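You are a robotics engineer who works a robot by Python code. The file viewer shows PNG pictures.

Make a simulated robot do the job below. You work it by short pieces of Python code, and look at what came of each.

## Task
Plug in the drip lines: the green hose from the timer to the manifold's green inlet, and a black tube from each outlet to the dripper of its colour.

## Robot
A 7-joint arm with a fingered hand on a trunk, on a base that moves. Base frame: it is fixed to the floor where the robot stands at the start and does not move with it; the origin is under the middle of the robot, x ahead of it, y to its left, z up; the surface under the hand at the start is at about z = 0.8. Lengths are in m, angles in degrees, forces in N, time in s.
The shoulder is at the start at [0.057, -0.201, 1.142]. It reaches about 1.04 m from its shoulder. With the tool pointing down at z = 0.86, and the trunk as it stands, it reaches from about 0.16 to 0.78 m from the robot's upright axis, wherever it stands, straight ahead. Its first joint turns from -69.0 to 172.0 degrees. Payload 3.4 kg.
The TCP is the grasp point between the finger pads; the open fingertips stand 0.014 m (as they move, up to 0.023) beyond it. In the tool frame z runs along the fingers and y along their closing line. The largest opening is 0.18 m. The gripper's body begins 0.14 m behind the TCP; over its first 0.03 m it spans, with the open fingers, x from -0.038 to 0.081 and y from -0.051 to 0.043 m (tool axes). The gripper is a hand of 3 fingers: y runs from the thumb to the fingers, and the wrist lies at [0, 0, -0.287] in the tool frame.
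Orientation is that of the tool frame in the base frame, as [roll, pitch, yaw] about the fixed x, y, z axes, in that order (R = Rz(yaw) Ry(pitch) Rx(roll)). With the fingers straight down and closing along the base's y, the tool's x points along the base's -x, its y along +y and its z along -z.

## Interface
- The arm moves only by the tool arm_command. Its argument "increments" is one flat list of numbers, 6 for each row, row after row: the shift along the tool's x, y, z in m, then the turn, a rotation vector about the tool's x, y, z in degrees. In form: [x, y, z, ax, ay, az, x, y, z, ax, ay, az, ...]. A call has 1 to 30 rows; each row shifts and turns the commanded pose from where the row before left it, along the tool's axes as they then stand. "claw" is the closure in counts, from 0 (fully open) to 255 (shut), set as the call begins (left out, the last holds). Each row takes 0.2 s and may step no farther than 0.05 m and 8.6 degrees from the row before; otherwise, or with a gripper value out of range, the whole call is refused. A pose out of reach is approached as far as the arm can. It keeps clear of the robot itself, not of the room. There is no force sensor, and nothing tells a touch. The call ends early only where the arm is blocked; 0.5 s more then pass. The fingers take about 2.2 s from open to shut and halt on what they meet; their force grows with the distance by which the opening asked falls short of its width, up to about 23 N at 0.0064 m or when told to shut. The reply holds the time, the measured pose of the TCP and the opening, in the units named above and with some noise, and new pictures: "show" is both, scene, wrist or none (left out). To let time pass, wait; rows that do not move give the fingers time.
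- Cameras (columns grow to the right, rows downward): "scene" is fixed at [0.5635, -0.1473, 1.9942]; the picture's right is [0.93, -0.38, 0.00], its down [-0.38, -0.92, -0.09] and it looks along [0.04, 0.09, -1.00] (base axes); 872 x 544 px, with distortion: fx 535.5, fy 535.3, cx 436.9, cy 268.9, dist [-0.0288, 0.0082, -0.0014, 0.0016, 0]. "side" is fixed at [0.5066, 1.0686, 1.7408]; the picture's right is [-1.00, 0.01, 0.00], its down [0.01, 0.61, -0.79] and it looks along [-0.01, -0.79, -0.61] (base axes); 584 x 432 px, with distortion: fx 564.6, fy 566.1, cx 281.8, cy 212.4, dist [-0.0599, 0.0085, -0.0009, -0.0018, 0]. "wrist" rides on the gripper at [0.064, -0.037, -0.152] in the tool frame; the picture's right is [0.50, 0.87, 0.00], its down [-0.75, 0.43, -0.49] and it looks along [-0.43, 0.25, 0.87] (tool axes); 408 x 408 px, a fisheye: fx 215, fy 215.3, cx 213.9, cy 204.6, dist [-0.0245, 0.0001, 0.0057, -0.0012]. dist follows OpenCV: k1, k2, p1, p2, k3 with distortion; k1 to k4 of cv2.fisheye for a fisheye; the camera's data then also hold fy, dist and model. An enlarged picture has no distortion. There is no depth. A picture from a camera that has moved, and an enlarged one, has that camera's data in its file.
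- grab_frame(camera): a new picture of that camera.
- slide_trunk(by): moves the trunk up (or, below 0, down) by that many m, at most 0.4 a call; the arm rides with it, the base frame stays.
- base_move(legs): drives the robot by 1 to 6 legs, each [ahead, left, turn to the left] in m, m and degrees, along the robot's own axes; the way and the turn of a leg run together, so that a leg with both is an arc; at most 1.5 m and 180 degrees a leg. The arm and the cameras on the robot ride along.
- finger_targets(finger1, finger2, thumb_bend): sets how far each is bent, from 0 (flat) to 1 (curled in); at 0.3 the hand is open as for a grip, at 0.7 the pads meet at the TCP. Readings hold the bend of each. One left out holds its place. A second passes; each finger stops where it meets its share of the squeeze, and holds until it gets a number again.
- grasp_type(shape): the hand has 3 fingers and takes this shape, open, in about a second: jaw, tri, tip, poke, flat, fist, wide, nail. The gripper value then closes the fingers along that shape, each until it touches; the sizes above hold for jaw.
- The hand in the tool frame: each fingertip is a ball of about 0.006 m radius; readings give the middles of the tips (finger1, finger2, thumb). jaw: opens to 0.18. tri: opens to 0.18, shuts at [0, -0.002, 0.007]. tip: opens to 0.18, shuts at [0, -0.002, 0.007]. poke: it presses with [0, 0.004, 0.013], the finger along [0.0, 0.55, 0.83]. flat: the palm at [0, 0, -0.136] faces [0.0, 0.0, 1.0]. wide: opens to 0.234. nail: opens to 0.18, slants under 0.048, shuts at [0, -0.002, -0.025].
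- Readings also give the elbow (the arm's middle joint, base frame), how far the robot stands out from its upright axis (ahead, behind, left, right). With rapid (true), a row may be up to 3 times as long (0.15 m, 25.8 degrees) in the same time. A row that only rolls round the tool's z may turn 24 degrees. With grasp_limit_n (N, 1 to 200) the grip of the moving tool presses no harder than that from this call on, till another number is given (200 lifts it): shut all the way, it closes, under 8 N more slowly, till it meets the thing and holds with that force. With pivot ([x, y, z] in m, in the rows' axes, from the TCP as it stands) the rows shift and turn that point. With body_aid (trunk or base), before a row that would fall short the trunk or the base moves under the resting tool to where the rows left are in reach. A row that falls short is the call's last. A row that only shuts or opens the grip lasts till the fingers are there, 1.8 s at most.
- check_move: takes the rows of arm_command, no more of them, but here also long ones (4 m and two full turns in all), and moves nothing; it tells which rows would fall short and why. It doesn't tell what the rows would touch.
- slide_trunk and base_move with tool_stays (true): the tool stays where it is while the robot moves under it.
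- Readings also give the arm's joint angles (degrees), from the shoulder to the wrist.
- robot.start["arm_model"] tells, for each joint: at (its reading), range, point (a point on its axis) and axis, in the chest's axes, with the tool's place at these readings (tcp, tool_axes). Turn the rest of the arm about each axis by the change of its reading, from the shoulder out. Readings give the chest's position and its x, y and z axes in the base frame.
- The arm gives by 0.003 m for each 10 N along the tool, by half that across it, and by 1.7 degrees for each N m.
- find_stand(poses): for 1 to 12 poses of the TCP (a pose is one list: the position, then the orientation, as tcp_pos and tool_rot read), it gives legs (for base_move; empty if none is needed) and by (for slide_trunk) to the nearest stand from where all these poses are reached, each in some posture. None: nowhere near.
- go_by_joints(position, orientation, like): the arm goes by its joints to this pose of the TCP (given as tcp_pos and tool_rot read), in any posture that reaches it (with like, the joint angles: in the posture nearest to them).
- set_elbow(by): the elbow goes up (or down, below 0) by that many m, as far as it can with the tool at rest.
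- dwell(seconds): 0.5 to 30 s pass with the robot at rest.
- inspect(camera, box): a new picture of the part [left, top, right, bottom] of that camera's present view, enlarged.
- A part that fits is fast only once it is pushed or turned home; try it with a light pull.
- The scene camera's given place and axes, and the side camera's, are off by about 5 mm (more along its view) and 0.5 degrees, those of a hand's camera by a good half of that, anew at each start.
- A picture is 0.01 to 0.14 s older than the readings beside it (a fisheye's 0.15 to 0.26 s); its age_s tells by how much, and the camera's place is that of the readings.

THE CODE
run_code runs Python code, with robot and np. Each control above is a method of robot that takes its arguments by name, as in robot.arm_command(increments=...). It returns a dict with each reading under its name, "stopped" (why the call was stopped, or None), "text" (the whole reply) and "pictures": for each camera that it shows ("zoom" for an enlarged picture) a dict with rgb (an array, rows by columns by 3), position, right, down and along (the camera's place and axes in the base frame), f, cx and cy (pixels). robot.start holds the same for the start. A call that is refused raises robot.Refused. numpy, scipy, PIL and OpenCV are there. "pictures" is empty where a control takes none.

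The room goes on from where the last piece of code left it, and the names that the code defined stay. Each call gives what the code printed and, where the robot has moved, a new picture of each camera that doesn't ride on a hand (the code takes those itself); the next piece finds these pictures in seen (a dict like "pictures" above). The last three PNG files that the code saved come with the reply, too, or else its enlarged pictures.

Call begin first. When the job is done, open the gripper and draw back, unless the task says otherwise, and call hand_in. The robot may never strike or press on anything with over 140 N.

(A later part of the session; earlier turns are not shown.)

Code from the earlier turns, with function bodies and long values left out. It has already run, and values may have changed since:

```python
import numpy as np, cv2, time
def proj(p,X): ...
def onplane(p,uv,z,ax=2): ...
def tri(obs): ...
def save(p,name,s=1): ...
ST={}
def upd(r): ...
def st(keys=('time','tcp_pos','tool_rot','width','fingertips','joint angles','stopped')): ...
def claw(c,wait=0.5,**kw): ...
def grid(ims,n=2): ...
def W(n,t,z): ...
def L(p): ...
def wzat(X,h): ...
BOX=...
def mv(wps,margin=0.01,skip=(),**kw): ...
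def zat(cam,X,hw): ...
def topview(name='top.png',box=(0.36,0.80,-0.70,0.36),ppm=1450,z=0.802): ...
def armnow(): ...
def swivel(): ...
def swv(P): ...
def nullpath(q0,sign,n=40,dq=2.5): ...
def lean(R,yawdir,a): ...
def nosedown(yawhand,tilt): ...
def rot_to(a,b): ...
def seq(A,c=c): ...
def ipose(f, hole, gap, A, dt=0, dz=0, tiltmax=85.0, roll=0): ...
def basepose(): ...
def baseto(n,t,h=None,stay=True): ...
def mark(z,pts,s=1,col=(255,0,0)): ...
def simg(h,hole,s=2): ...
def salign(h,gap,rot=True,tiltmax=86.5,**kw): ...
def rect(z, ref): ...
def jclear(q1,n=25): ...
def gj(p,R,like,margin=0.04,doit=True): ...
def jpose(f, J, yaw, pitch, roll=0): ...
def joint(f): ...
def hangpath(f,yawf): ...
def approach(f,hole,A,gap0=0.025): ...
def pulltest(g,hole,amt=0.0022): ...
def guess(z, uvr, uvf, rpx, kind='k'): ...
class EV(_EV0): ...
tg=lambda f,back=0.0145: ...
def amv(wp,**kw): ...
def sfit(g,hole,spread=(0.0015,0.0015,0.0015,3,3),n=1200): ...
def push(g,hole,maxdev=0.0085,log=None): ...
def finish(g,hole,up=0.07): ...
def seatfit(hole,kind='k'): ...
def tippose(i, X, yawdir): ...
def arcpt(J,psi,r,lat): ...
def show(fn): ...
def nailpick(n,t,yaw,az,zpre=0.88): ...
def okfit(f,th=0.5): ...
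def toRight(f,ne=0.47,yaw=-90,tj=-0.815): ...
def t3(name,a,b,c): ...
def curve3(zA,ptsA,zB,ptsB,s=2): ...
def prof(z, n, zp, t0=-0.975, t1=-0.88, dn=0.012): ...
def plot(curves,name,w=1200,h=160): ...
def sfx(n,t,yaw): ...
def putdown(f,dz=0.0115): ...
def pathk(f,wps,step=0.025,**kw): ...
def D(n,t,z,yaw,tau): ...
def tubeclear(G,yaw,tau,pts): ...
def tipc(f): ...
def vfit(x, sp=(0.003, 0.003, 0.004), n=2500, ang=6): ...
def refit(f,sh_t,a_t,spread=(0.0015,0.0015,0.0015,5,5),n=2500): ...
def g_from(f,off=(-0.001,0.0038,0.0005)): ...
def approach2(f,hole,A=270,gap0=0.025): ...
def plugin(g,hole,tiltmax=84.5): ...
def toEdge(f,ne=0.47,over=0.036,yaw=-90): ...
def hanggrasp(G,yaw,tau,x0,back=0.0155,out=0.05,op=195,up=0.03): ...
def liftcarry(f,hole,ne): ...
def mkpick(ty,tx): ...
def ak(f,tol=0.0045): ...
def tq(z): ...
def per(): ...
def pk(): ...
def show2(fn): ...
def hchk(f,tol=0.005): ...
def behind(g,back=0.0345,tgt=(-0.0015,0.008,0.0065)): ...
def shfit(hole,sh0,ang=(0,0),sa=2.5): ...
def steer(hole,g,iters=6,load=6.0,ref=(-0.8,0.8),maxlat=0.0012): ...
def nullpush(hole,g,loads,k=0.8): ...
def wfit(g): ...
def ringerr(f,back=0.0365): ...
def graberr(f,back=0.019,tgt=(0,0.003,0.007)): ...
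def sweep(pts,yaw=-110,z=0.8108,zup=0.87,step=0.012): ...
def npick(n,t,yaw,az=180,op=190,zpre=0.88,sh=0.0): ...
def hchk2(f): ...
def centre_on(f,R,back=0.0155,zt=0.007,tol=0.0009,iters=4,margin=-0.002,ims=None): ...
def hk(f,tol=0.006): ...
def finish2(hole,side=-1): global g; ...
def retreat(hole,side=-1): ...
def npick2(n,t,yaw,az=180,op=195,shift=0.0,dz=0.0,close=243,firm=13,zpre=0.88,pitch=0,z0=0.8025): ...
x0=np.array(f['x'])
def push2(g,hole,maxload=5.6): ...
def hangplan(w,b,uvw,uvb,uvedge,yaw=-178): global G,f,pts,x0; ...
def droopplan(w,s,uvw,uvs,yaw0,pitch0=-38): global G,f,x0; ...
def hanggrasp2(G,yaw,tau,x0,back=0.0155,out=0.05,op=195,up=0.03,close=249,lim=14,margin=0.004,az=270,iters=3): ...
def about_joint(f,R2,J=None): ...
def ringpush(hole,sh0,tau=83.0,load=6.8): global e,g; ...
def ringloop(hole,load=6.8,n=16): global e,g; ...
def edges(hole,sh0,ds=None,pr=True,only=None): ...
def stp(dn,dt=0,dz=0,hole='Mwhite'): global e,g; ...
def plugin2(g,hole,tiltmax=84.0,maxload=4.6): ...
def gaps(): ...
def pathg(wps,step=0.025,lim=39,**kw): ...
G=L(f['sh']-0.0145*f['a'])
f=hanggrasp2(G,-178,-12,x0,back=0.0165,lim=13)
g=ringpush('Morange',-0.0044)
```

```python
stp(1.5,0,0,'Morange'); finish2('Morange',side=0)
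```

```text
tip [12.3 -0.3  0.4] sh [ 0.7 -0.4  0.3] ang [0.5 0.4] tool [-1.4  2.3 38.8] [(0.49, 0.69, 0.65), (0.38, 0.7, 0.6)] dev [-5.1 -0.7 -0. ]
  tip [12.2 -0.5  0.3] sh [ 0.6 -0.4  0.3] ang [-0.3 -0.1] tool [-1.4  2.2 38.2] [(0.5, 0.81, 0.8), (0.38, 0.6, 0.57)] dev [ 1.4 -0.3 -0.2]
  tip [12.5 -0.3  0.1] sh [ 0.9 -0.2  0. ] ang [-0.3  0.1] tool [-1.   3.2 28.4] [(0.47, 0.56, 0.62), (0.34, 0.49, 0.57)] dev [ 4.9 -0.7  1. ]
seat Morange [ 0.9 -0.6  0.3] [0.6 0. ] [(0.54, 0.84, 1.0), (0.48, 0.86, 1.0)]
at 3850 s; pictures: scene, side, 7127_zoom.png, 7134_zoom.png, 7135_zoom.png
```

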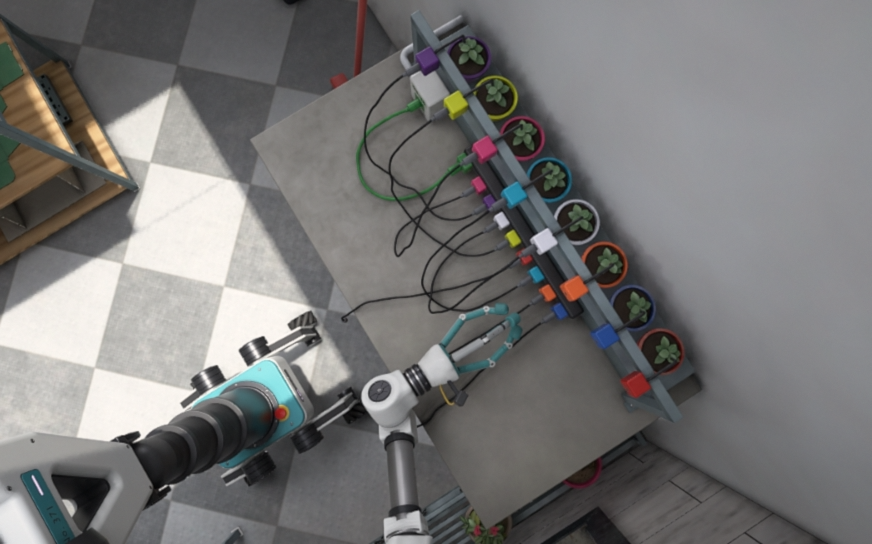

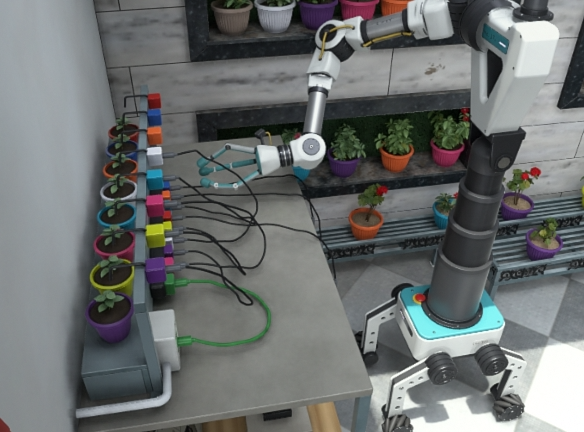

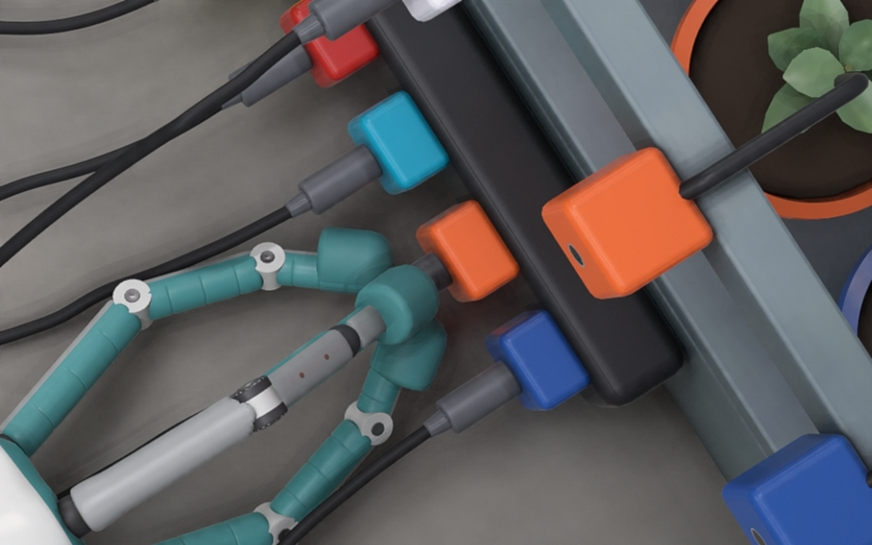

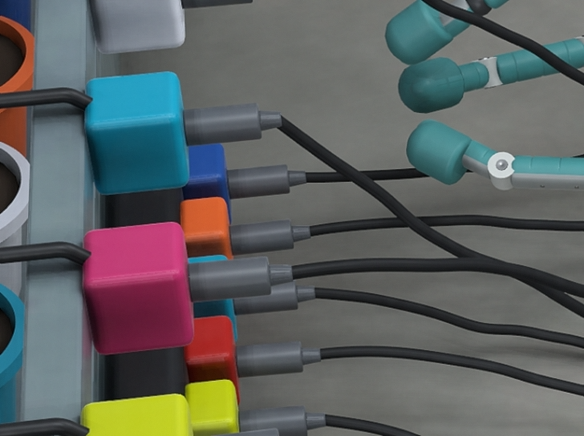

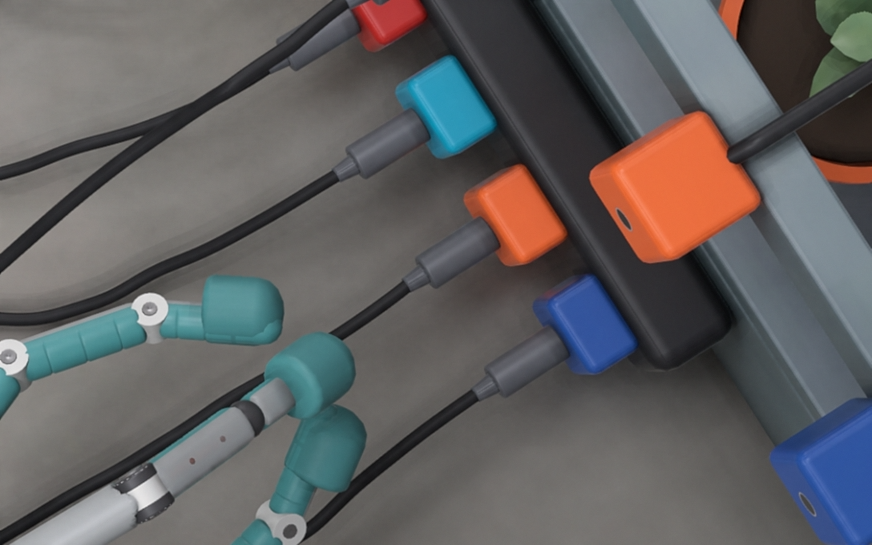

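```python
mv([D(0.60,-0.40,0.96,-20,68),D(0.52,-0.48,0.98,-60,38),D(0.44,-0.54,0.98,-100,8)])
topview('top.png',(0.25,0.80,-0.60,0.20),1400)
a1=zat('scene',W(0.34,-0.31,0.63),40); a2=zat('side',W(0.34,-0.31,0.66),50); a3=zat('scene',W(0.56,-0.2,0.86),60); a4=zat('side',W(0.58,-0.2,0.88),60)
save(grid([a1,a2,a3,a4]),'g23.png')
```

```text
at 3860 s; pictures: scene, side, top.png, g23.png
```

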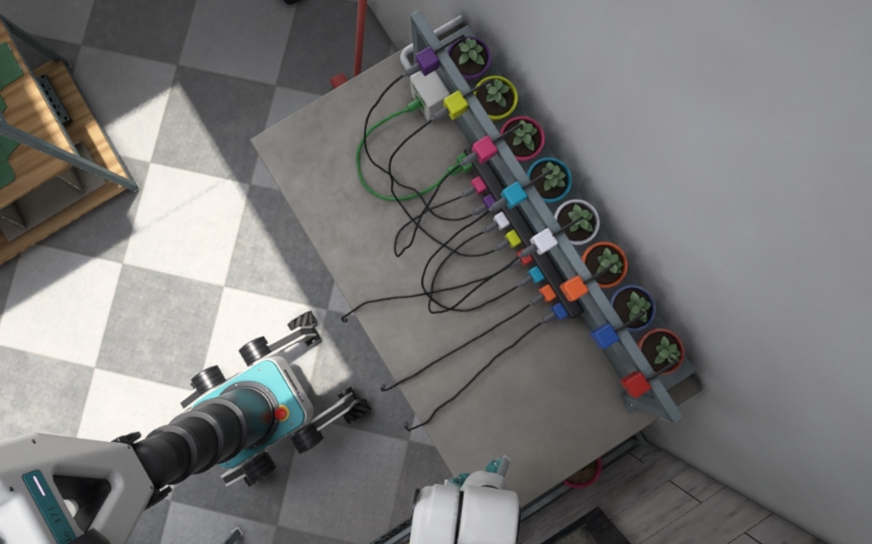

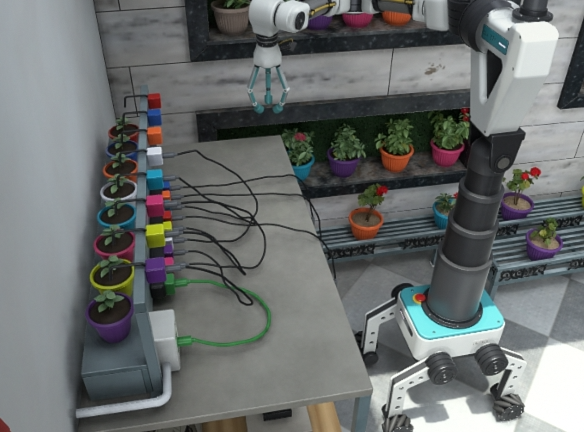

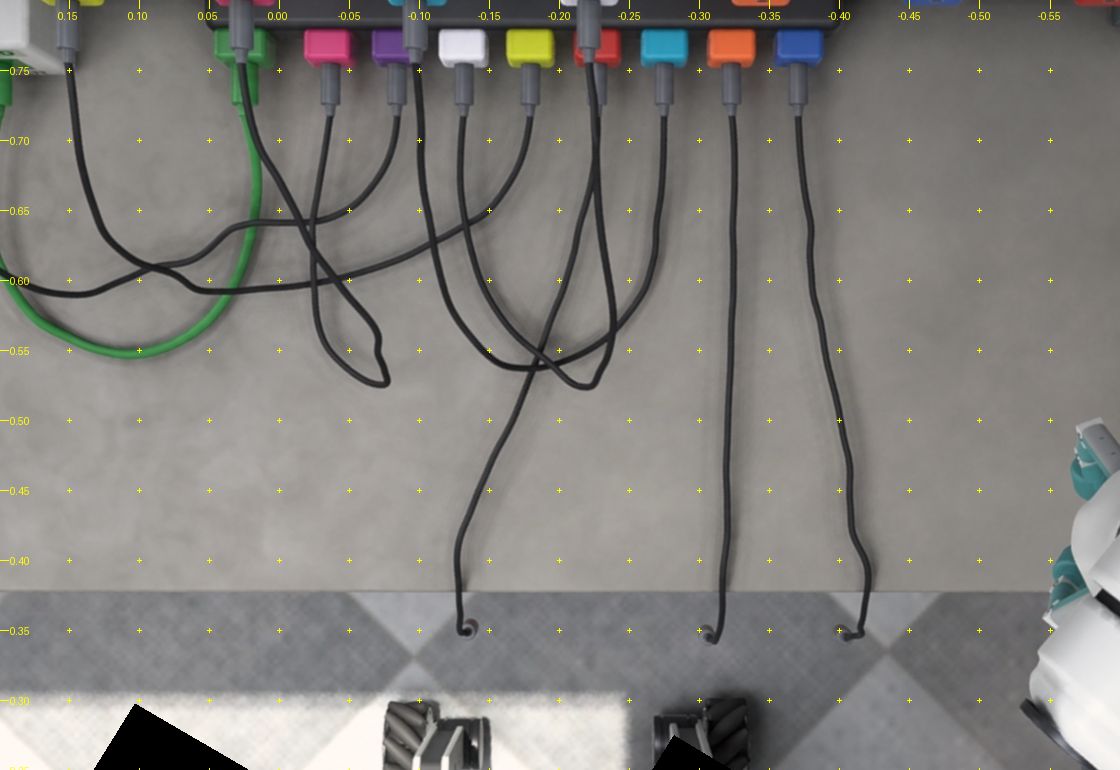

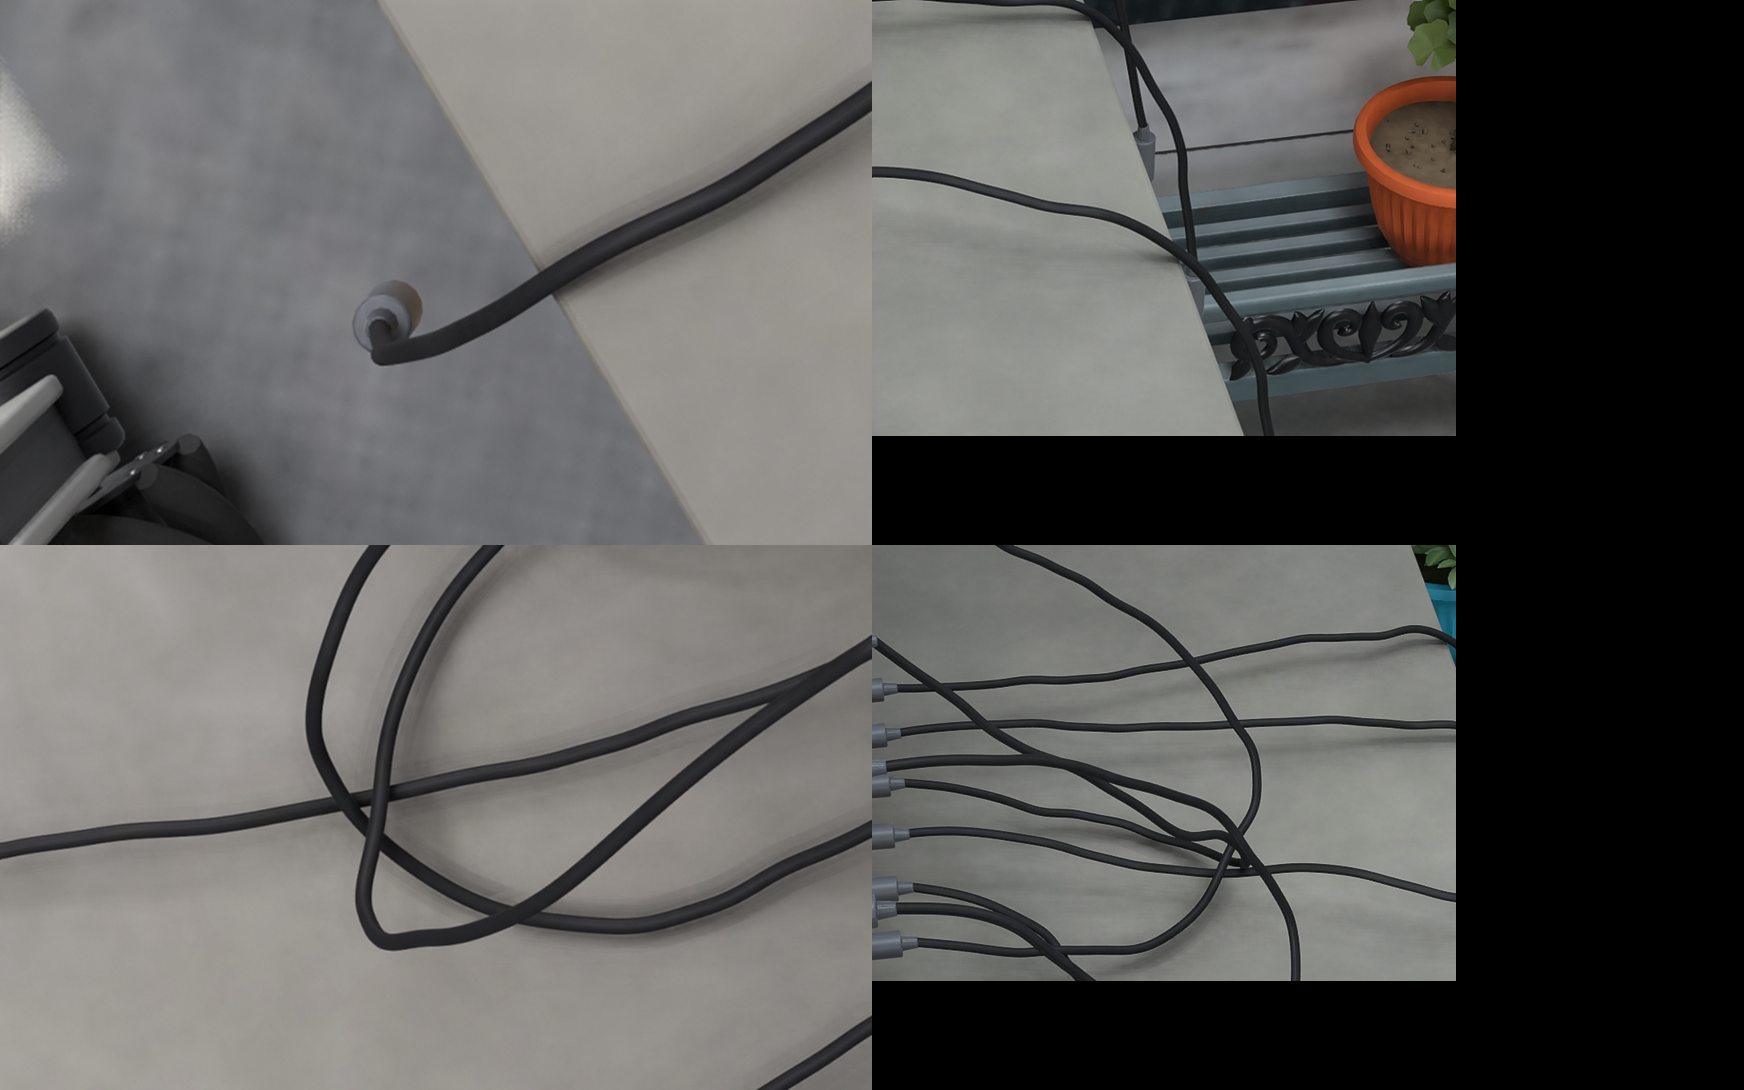

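```python
baseto(-0.19,0.02,0,stay=True)
claw(190,0.8,grasp_limit_n=200)
mv([D(0.33,-0.40,0.96,-135,0),D(0.24,-0.22,0.90,-178,-10),D(0.24,-0.145,0.78,-178,-10)])
X=W(0.325,-0.125,0.62)
s=zat('scene',X,40); b=zat('side',X,40)
st(); save(grid([s,b]),'g24.png')
```

```text
base [-0.185  0.022 -0.213] None tool moved [ 0.0022 -0.001  -0.0015]
{'time': 3875.0, 'tcp_pos': [0.2593, -0.103, 0.7864], 'tool_rot': [169.9, 0.1, 101.8], 'width': 0.0447, 'fingertips': [[0.0252, 0.0149, 0.0068], [-0.0247, 0.0152, 0.0065], [-0.0005, -0.0287, 0.0069]], 'joint angles': [50.3, 53.8, -88.1, 131.2, 41.2, -81.2, 79.0], 'stopped': None}
at 3876 s; pictures: scene, side, g24.png
```

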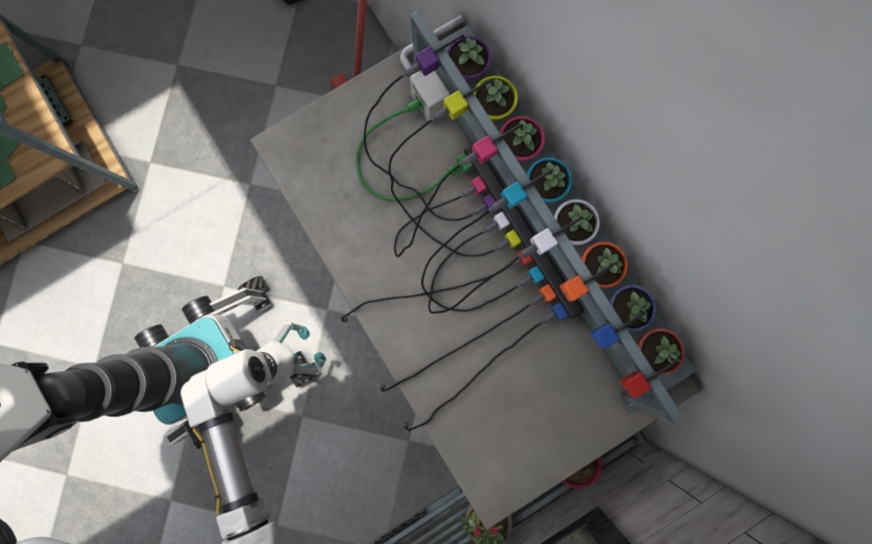

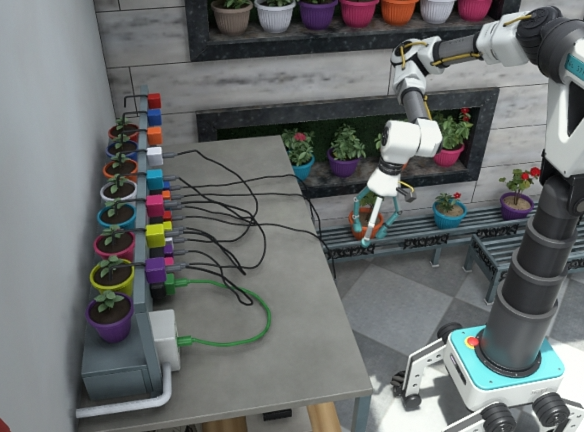

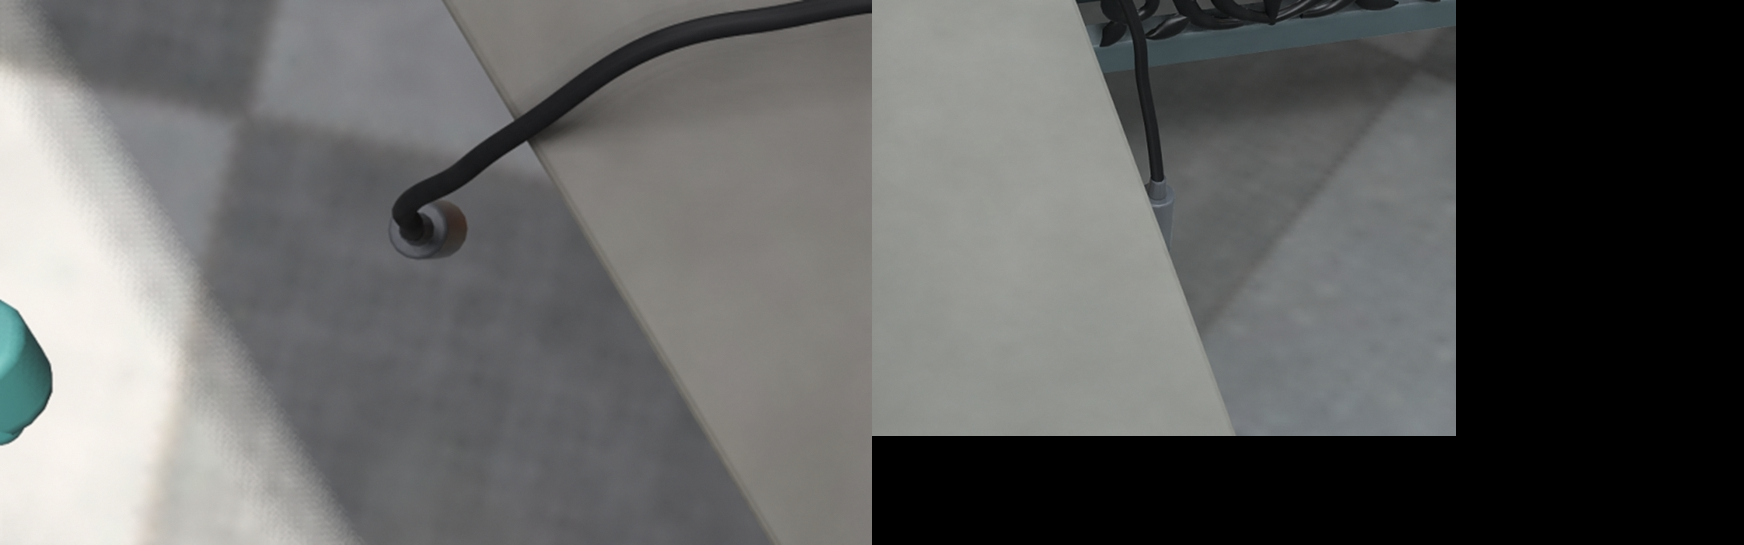

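```python
def hangprep(b,s,uvb,uvs,uve):
    Jw,e_=tri([(b,uvb),(s,uvs)]); J_=L(Jw); print(J_,e_)
    amv(D(0.26,J_[1]+0.002,J_[2]+0.07,-178,-13),margin=0.004)
    amv(D(J_[0]-0.048,J_[1]+0.002,J_[2]+0.022,-178,-13),margin=0.004); upd(robot.dwell(seconds=0.6))
    w=wzat(Jw,50); uv=proj(w,Jw)
    hangplan(w,s,tuple(np.ravel(uv)),uvs,uve)
hangprep(b,s,(286,197),(418,230),(522,128))
```

```text
[ 0.3251 -0.1207  0.6452] [0. 0.]
[ 0.3251 -0.1207  0.6451] [0. 0.]
edge [ 0.3772 -0.1277  0.799 ]
 tool: sh [-3.7 39.1 62.8] a [ 0.019 -0.254  0.967] | x [  0.3266  -0.1209   0.6202 149.3786 -88.0051] [(0.78, 0.93, 1.0)] [1.1 0.1 0. ]
0 -0.003 (0.0007, 'table')
-4 -0.003 (0.0121, 'table')
-8 -0.0026 (0.0235, 'table')
-12 0.0027 (0.0347, 'table')
-16 0.012 (0.0459, 'table')
at 3882 s; pictures: scene, side, a.png
```

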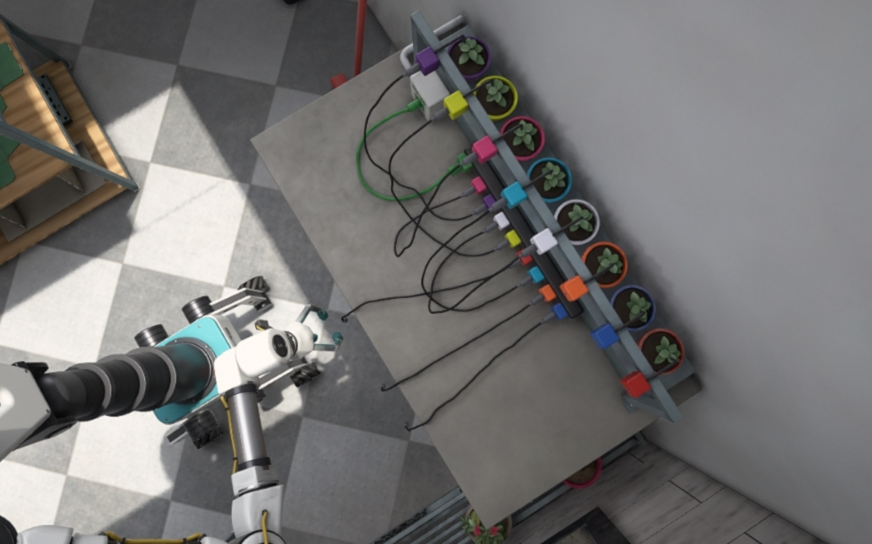

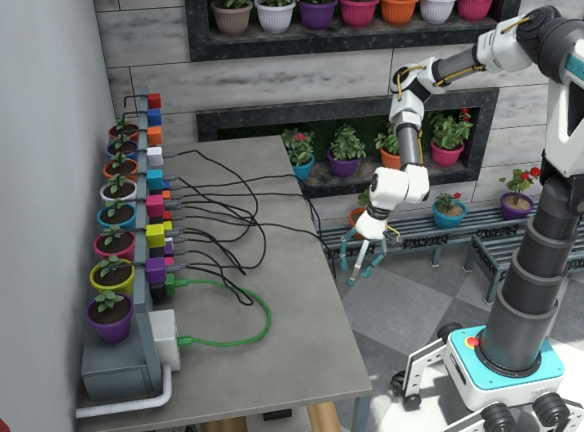

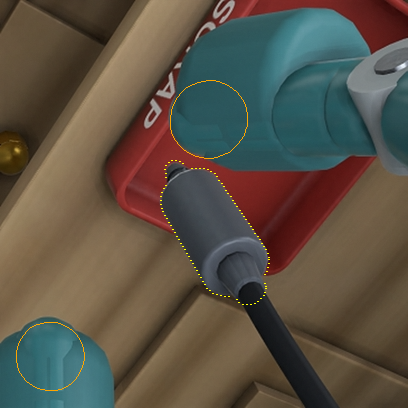

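```python
f=hanggrasp2(G,-178,-15,x0,back=0.0170,lim=13); print(gaps())
```

```text
tool: sh [-0.1 38.1 66.3] a [ 0.017 -0.3    0.954] | x [  0.3284  -0.1196   0.621  160.2308 -87.1443] [(0.62, 0.82, 0.72)] [-0.9 -0.2  0.6]
 tool: sh [-0.3 -5.3 41.1] a [-0.003 -0.256  0.967] | x [   0.3272   -0.1205    0.6218 -112.7112  -89.7836] [(0.71, 0.84, 1.0)] [-0.6  0.1  0.4]
 tool: sh [ 0.1 -4.8 22.5] a [ 0.022 -0.285  0.958] | x [  0.3281  -0.1204   0.6212 142.3223 -88.1762] [(0.71, 0.8, 1.0)] [ 0.2 -0.4  0.1]
  centre [-0.3  0.1  6.2]
[[0.0094, 0.0069, 0.0073], [-0.0124, 0.0059, 0.0068], [-0.0001, -0.0093, 0.0068]] 0.0114
[[0.0106, 0.0059, 0.0069], [-0.0118, 0.0065, 0.006], [-0.0001, -0.0078, 0.0056]] 0.0115
 tool: sh [-0.5 -0.9 22.6] a [ 0.026 -0.219  0.975] | x [  0.3319  -0.121    0.6222  30.881  -87.1655] [(0.47, 0.51, 0.47)] [ 0.3 -0.4  0.2]
[22.4 17.4 18.5]
at 3905 s; pictures: scene, side, hg.png
```

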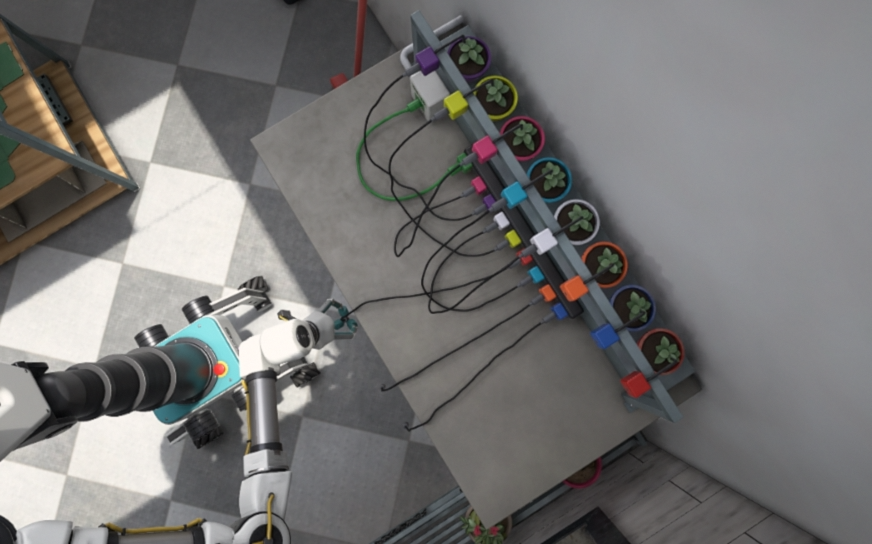

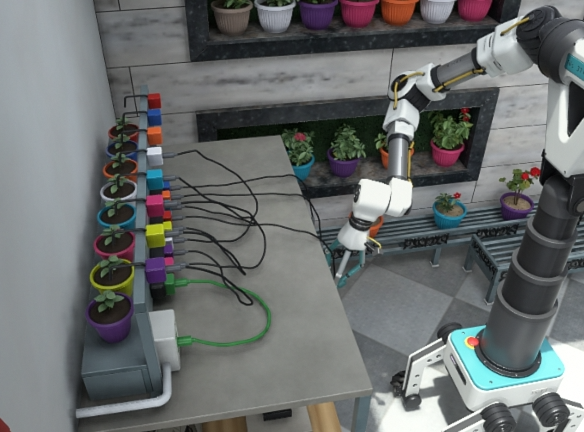

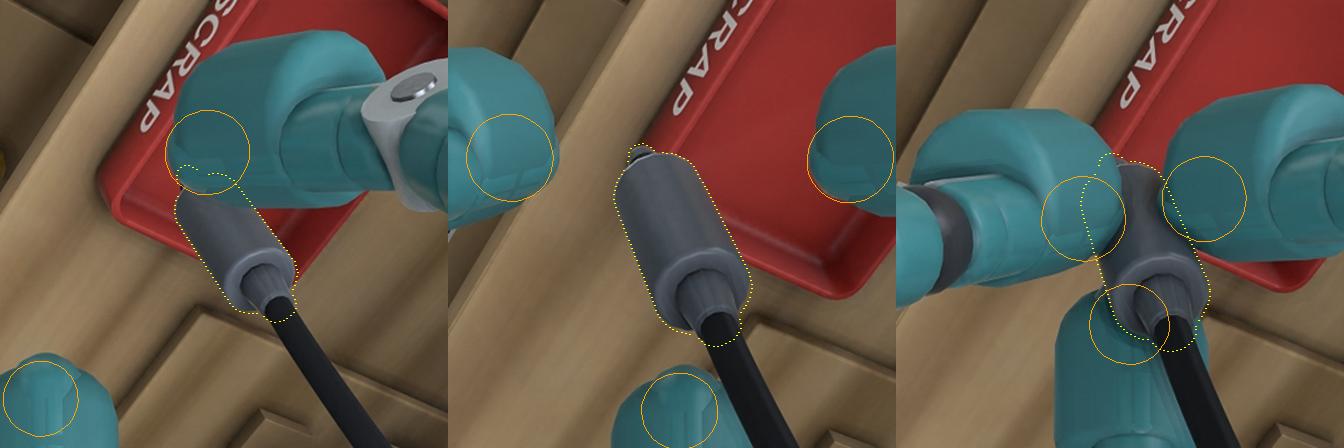

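```python
pathk(f,[D(0.315,-0.122,0.68,-178,-14),D(0.30,-0.125,0.74,-178,-12),D(0.29,-0.135,0.81,-178,-10),D(0.30,-0.16,0.88,-172,-2)],margin=0.004,step=0.02)
```

```text
gaps [20.9 17.1 18.1] sh [-0.6  0.5 23. ] a [ 0.02 -0.19  0.98] (0.49, 0.53, 0.46) [-0.5 -1.7  1.2]
   gaps [20.9 16.8 18.2] sh [-0.7  0.5 23.1] a [ 0.02 -0.18  0.98] (0.49, 0.53, 0.46) [-0.6  2.2  1.1]
   gaps [19.6 17.4 18.4] sh [-0.7  0.7 23.3] a [-0.   -0.16  0.99] (0.49, 0.51, 0.49) [-0.3  0.6 -0.2]
   gaps [20.7 17.6 19.2] sh [-0.5  1.  22.9] a [ 0.01 -0.16  0.99] (0.47, 0.55, 0.45) [-0.8  0.3  0.5]
at 3918 s; pictures: scene, side, k.png
```

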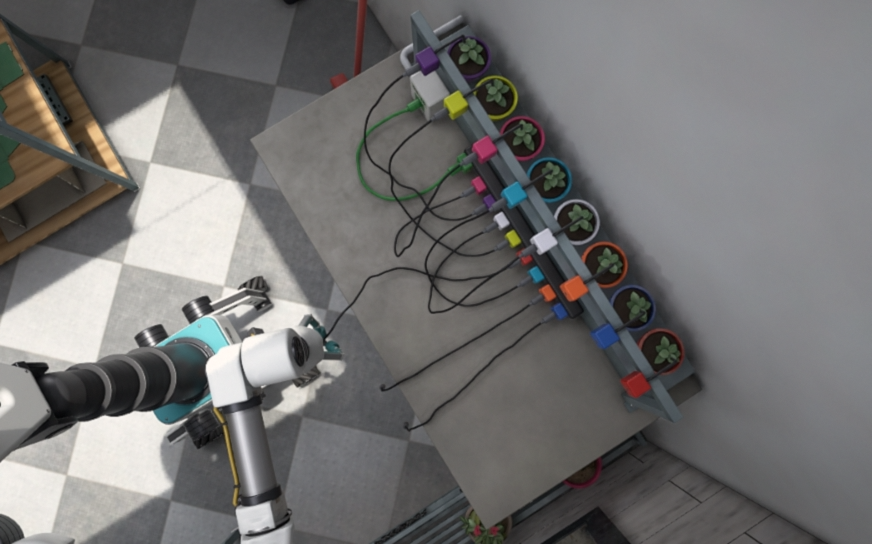

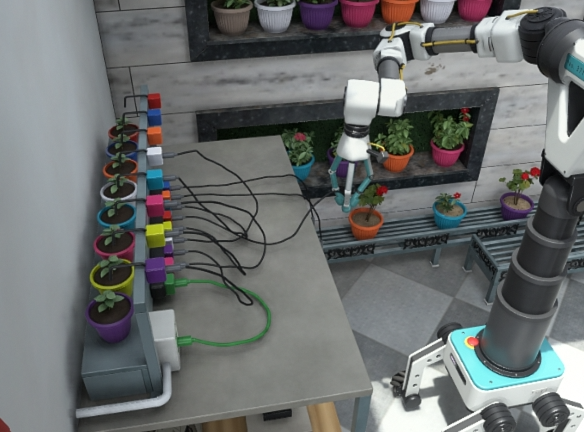

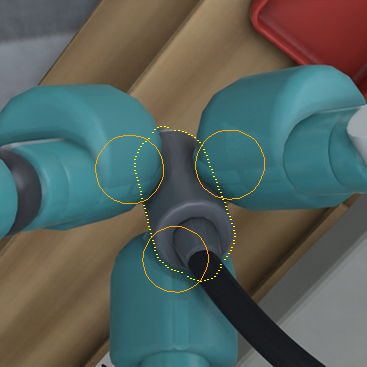

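```python
pathk(f,[D(0.32,-0.24,0.95,-145,18),D(0.35,-0.34,0.98,-118,40)],step=0.02); print(ST['joint angles'])
baseto(-0.19,-0.25,0,stay=True); print(gaps(),ST['joint angles'])
pathk(f,[D(0.40,-0.44,0.99,-85,58),D(0.47,-0.51,1.0,-55,70)],step=0.02); print(ST['joint angles'])
```

```text
gaps [20.7 17.6 19.2] sh [-0.9  0.8 23.1] a [ 0.   -0.18  0.98] (0.47, 0.58, 0.47) [ 0.1 -1.4 -0.6]
   gaps [20.7 17.6 19.2] sh [-0.7  0.6 23.5] a [-0.   -0.17  0.99] (0.46, 0.6, 0.47) [ 1.2 -0.3 -0.6]
[96.5, 36.2, -115.8, 93.0, 88.9, -107.3, -6.7]
 base [-0.192 -0.25  -0.013] None tool moved [0.0007 0.0006 0.0006]
[18.5 17.1 18. ] [90.2, 4.6, -106.7, 73.8, 98.7, -113.5, 7.0]
   gaps [18.5 17.1 18. ] sh [-0.9  1.  23.4] a [ 0.01 -0.17  0.99] (0.47, 0.61, 0.45) [-1.1 -0.7 -0.6]
   gaps [19.1 17.1 18. ] sh [-0.8  1.  23.8] a [ 0.01 -0.17  0.98] (0.48, 0.53, 0.45) [-0.1 -0.2 -0.4]
[99.9, 13.8, -143.6, 104.2, 50.5, -101.4, -22.6]
at 3938 s; pictures: scene, side, k.png
```

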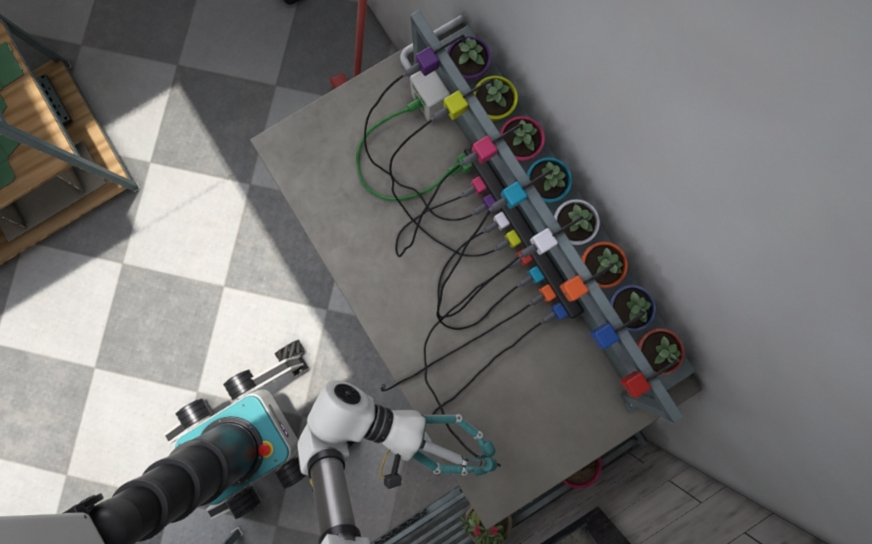

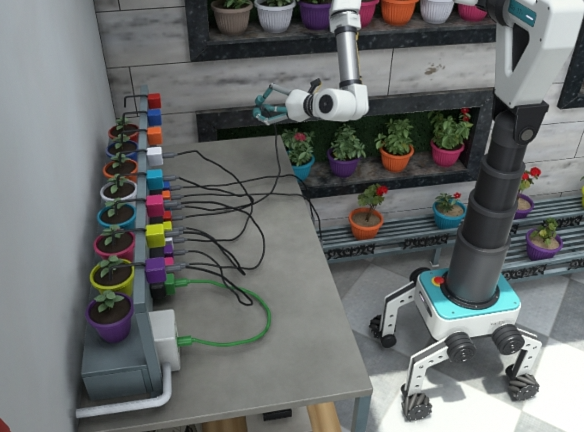

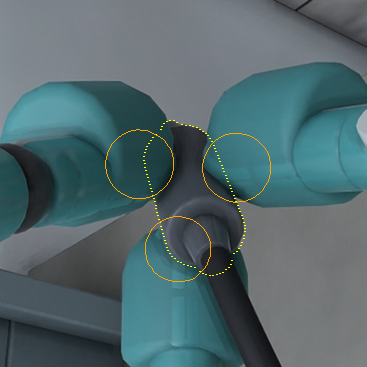

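```python
print(BOX)
for uv in [(385,535),(455,488),(235,530)]:
    for z in (0.0,0.25): print(uv,z,np.round(L(onplane(seen['scene'],uv,z).ravel()),3))
pathk(f,[D(0.54,-0.53,1.02,-28,76)],step=0.02); print(ST['joint angles'],armnow()[0])
```

```text
{'timer': ((0.746, 0.82), (0.143, 0.228), (0.79, 0.905)), 'manifold': ((0.746, 0.82), (-0.39, 0.04), (0.82, 0.865)), 'shelf': ((0.79, 0.95), (-0.62, 0.28), (0.79, 0.9)), 'rail': ((0.785, 0.95), (-0.62, 0.28), (0.79, 1.06)), 'wall': ((0.9, 2), (-2, 2), (0, 3)), 'drip0': ((0.746, 0.79), (0.15460000000000002, 0.1966), (1.011, 1.054)), 'drip1': ((0.746, 0.79), (0.054599999999999996, 0.0966), (1.011, 1.054)), 'drip2': ((0.746, 0.79), (-0.04540000000000001, -0.0034000000000000037), (1.011, 1.054)), 'drip3': ((0.746, 0.79), (-0.14540000000000003, -0.10340000000000003), (1.011, 1.054)), 'drip4': ((0.746, 0.79), (-0.2454, -0.20340000000000003), (1.011, 1.054)), 'drip5': ((0.746, 0.79), (-0.34540000000000004, -0.3034), (1.011, 1.054)), 'drip6': ((0.746, 0.79), (-0.44540000000000013, -0.4034000000000001), (1.011, 1.054)), 'drip7': ((0.746, 0.79), (-0.5454000000000001, -0.5034000000000001), (1.011, 1.054)), 'table': ((0.379, 0.92), (-0.682, 0.333), (0.77, 0.7955)), 'broomhead': ((0.66, 0.76), (0.44, 0.76), (0, 0.08)), 'broom': ((0.7, 1.0), (0.55, 0.66), (0, 1.4)), 'floor': ((-3, 3), (-3, 3), (-1, 0.0)), 'rwall': ((-3, 3), (-3, -0.988), (0, 3)), 'bench': ((-1.5, 0.9), (-1.0, -0.755), (0, 0.16)), 'brail': ((-1.5, 0.9), (-0.788, -0.755), (0, 0.203)), 'beige': ((0.19, 0.385), (-0.99, -0.77), (0, 0.4)), 'orangep': ((-0.15, 0.1), (-0.99, -0.76), (0, 0.52)), 'pinkp': ((0.585, 0.745), (-0.95, -0.79), (0, 0.3)), 'under': ((0.379, 0.92), (-0.682, 0.333), (0.0, 0.5)), 'legR': ((0.376, 0.405), (-0.683, -0.652), (0, 0.79)), 'legL': ((0.376, 0.405),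 (0.303, 0.334), (0, 0.79))}
(385, 535) 0.0 [-0.04  -0.798  0.   ]
(385, 535) 0.25 [ 0.031 -0.728  0.25 ]
(455, 488) 0.0 [ 0.262 -0.791  0.   ]
(455, 488) 0.25 [ 0.296 -0.722  0.25 ]
(235, 530) 0.0 [-0.494 -0.498  0.   ]
(235, 530) 0.25 [-0.366 -0.466  0.25 ]
   gaps [19.5 17.3 18. ] sh [-0.9  1.2 24. ] a [ 0.03 -0.14  0.99] (0.47, 0.47, 0.45) [-0.8  1.5  0. ]
[101.6, 31.0, -147.6, 108.7, 11.2, -88.2, -36.7] (0.238, 'table', 'fore')
at 3943 s; pictures: scene, side, k.png
```

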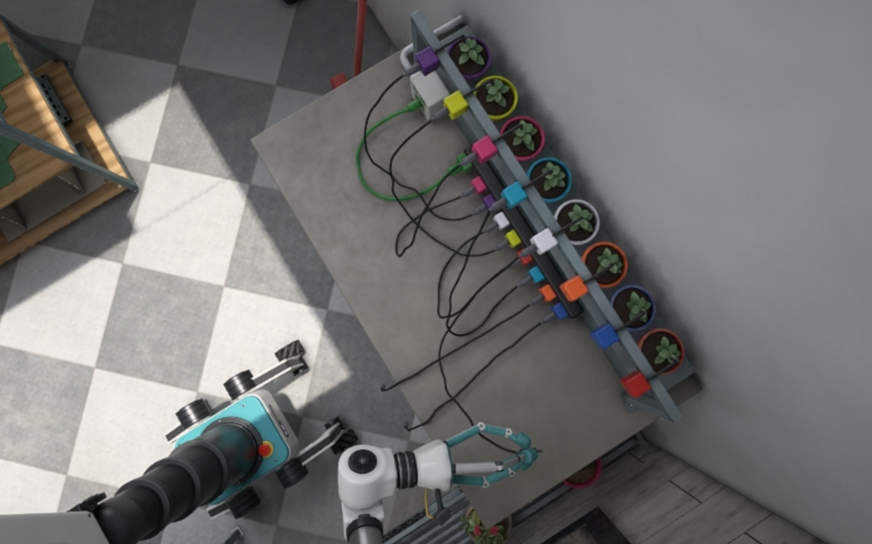

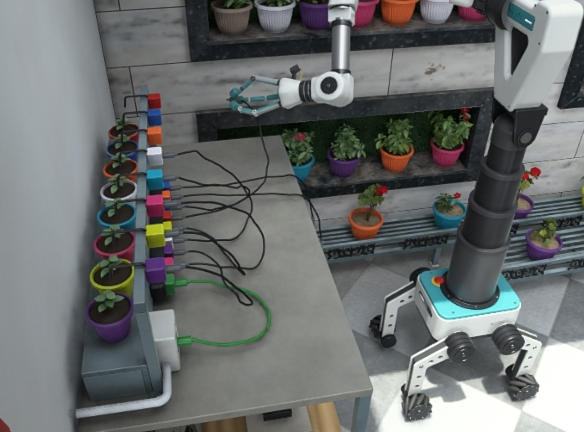

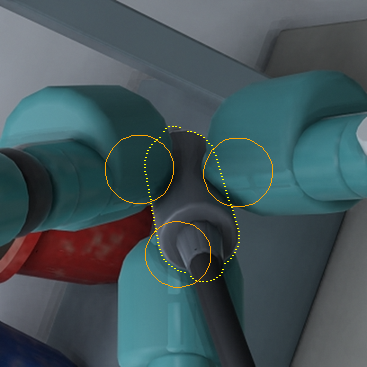

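```python
r=robot.inspect(camera='side',box=[440,200,584,340]); z1=r['pictures']['zoom']
r=robot.inspect(camera='scene',box=[150,420,330,544]); z2=r['pictures']['zoom']
save(grid([z1,z2]),'g25.png')
for uv in [(492,303),(470,243),(497,277)]:
    for z in (0.0,0.16): print(uv,z,np.round(L(onplane(seen['side'],uv,z).ravel()),3))
print(ST['stands out'])
```

```text
(492, 303) 0.0 [-0.493 -0.49   0.   ]
(492, 303) 0.16 [-0.385 -0.356  0.16 ]
(470, 243) 0.0 [-0.571 -0.872  0.   ]
(470, 243) 0.16 [-0.456 -0.703  0.16 ]
(497, 277) 0.0 [-0.589 -0.632  0.   ]
(497, 277) 0.16 [-0.472 -0.485  0.16 ]
[0.743, 0.29, 0.267, 0.474]
at 3945 s; pictures: g25.png
```

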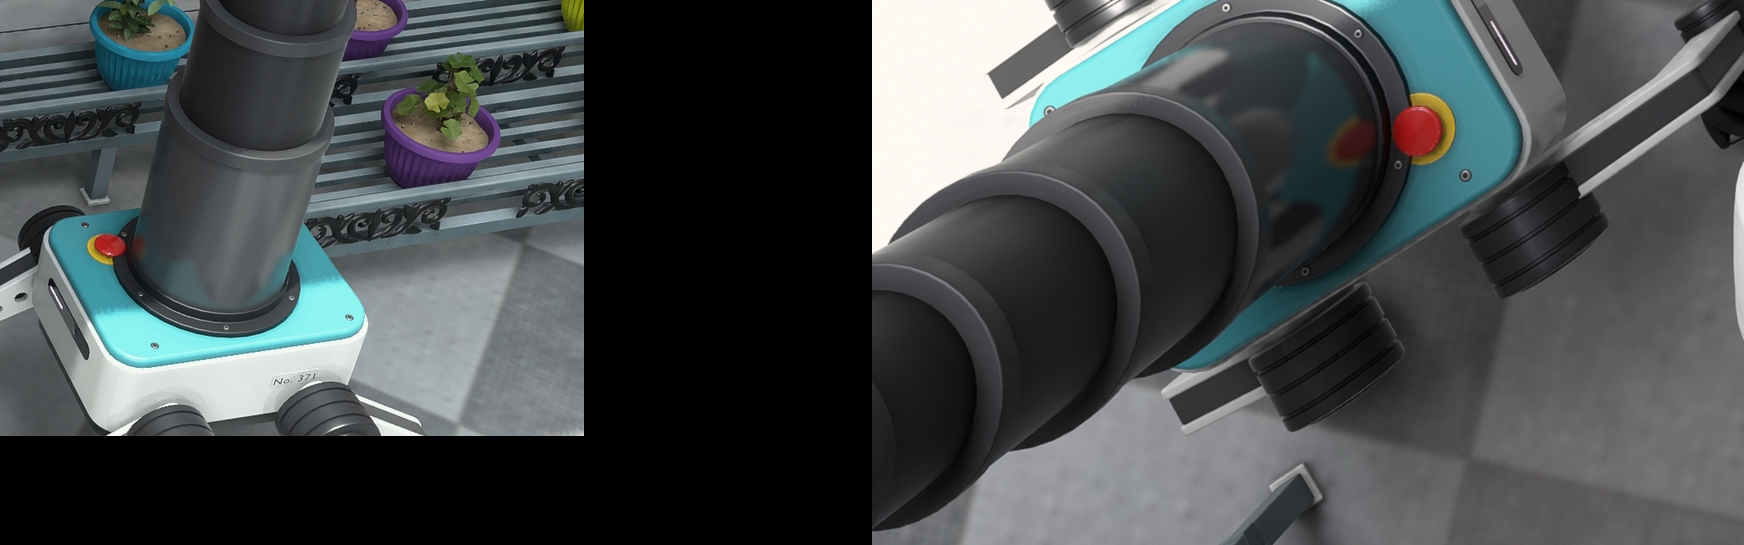

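```python
BOX['bench2']=((-1.5,-0.46),(-0.755,-0.47),(0,0.21))
pathk(f,[D(0.585,-0.53,1.03,-14,79)],step=0.02); print(ST['joint angles'],armnow()[0])
baseto(-0.10,-0.30,0,stay=True); print(gaps(),ST['joint angles'],armnow()[0])
pathk(f,[D(0.64,-0.527,1.036,-3,81)],step=0.015); print(ST['joint angles'],armnow()[0])
s=zat('scene',W(0.60,-0.33,0.88),85); b=zat('side',W(0.60,-0.33,0.9),70); save(grid([s,b]),'g26.png')
```

```text
gaps [19.4 17.1 18.2] sh [-0.4  1.4 24. ] a [ 0.03 -0.13  0.99] (0.5, 0.57, 0.47) [-1.7  1.6 -0.4]
[96.4, 42.1, -140.7, 102.0, -10.4, -71.7, -44.6] (0.213, 'rwall', 'upper')
 base [-0.096 -0.298 -0.013] None tool moved [-0.0016 -0.0001  0.0015]
[18.6 16.8 18.2] [93.5, 42.4, -140.2, 117.6, -11.9, -88.5, -47.2] (0.164, 'rwall', 'fore')
   gaps [19.3 16.8 18.6] sh [-0.3  1.5 23.8] a [ 0.03 -0.12  0.99] (0.51, 0.53, 0.48) [ 0.4 -1.2 -0.5]
[86.8, 50.5, -127.7, 107.6, -24.7, -66.3, -53.1] (0.125, 'rwall', 'fore')
at 3958 s; pictures: scene, side, k.png, g26.png
```

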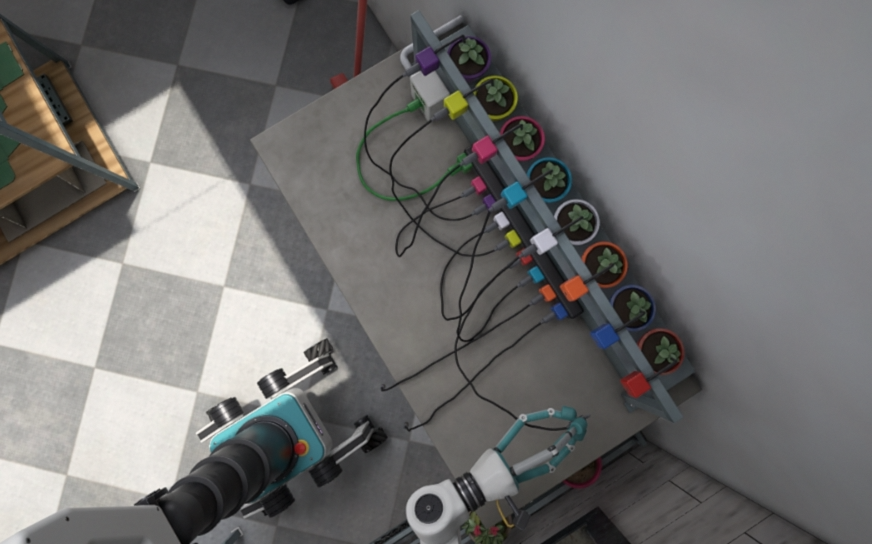

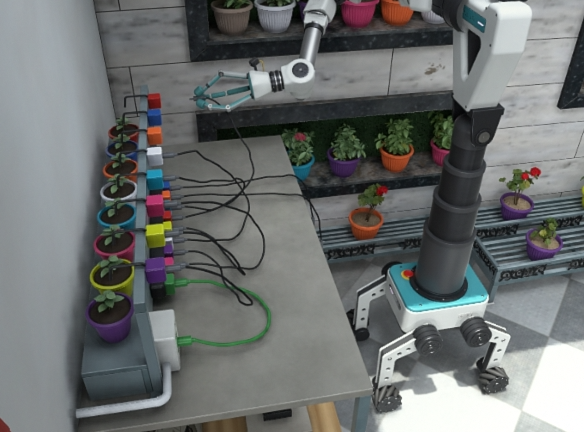

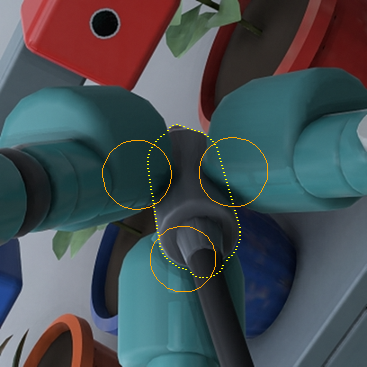

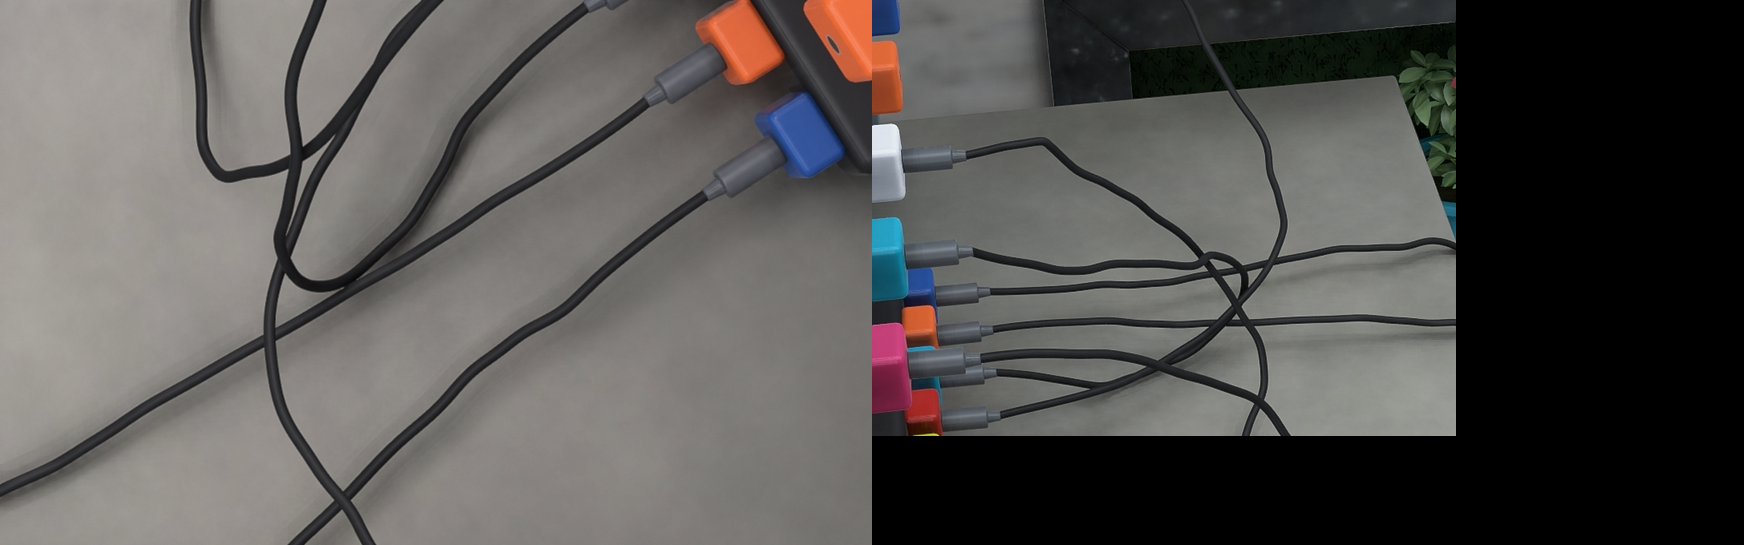

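```python
g=approach2(f,'Dred'); print(gaps(),armnow()[0]); save(grid(simg(g,'Dred')),'a9.png')
```

```text
tool: sh [-0.1  1.5 23.9] a [ 0.04  -0.111  0.993] | x [ 0.6563 -0.5292  1.0305 -5.1857 -2.5773] [(0.51, 0.53, 0.5)] [ 0.4 -1.2 -0.5]
  tip [-25.9  -1.9   1.1] sh [-37.5  -2.3   1.2] ang [ 1.6 -0.5] tool [ 0.3  3.7 22.3] [(0.5, 0.76, 0.52), (0.46, 0.56, 0.71)] dev [ 0.4 -0.6 -1.4]
[18.9 17.1 17.6] (0.13, 'rwall', 'upper')
at 3965 s; pictures: scene, side, a9.png
```

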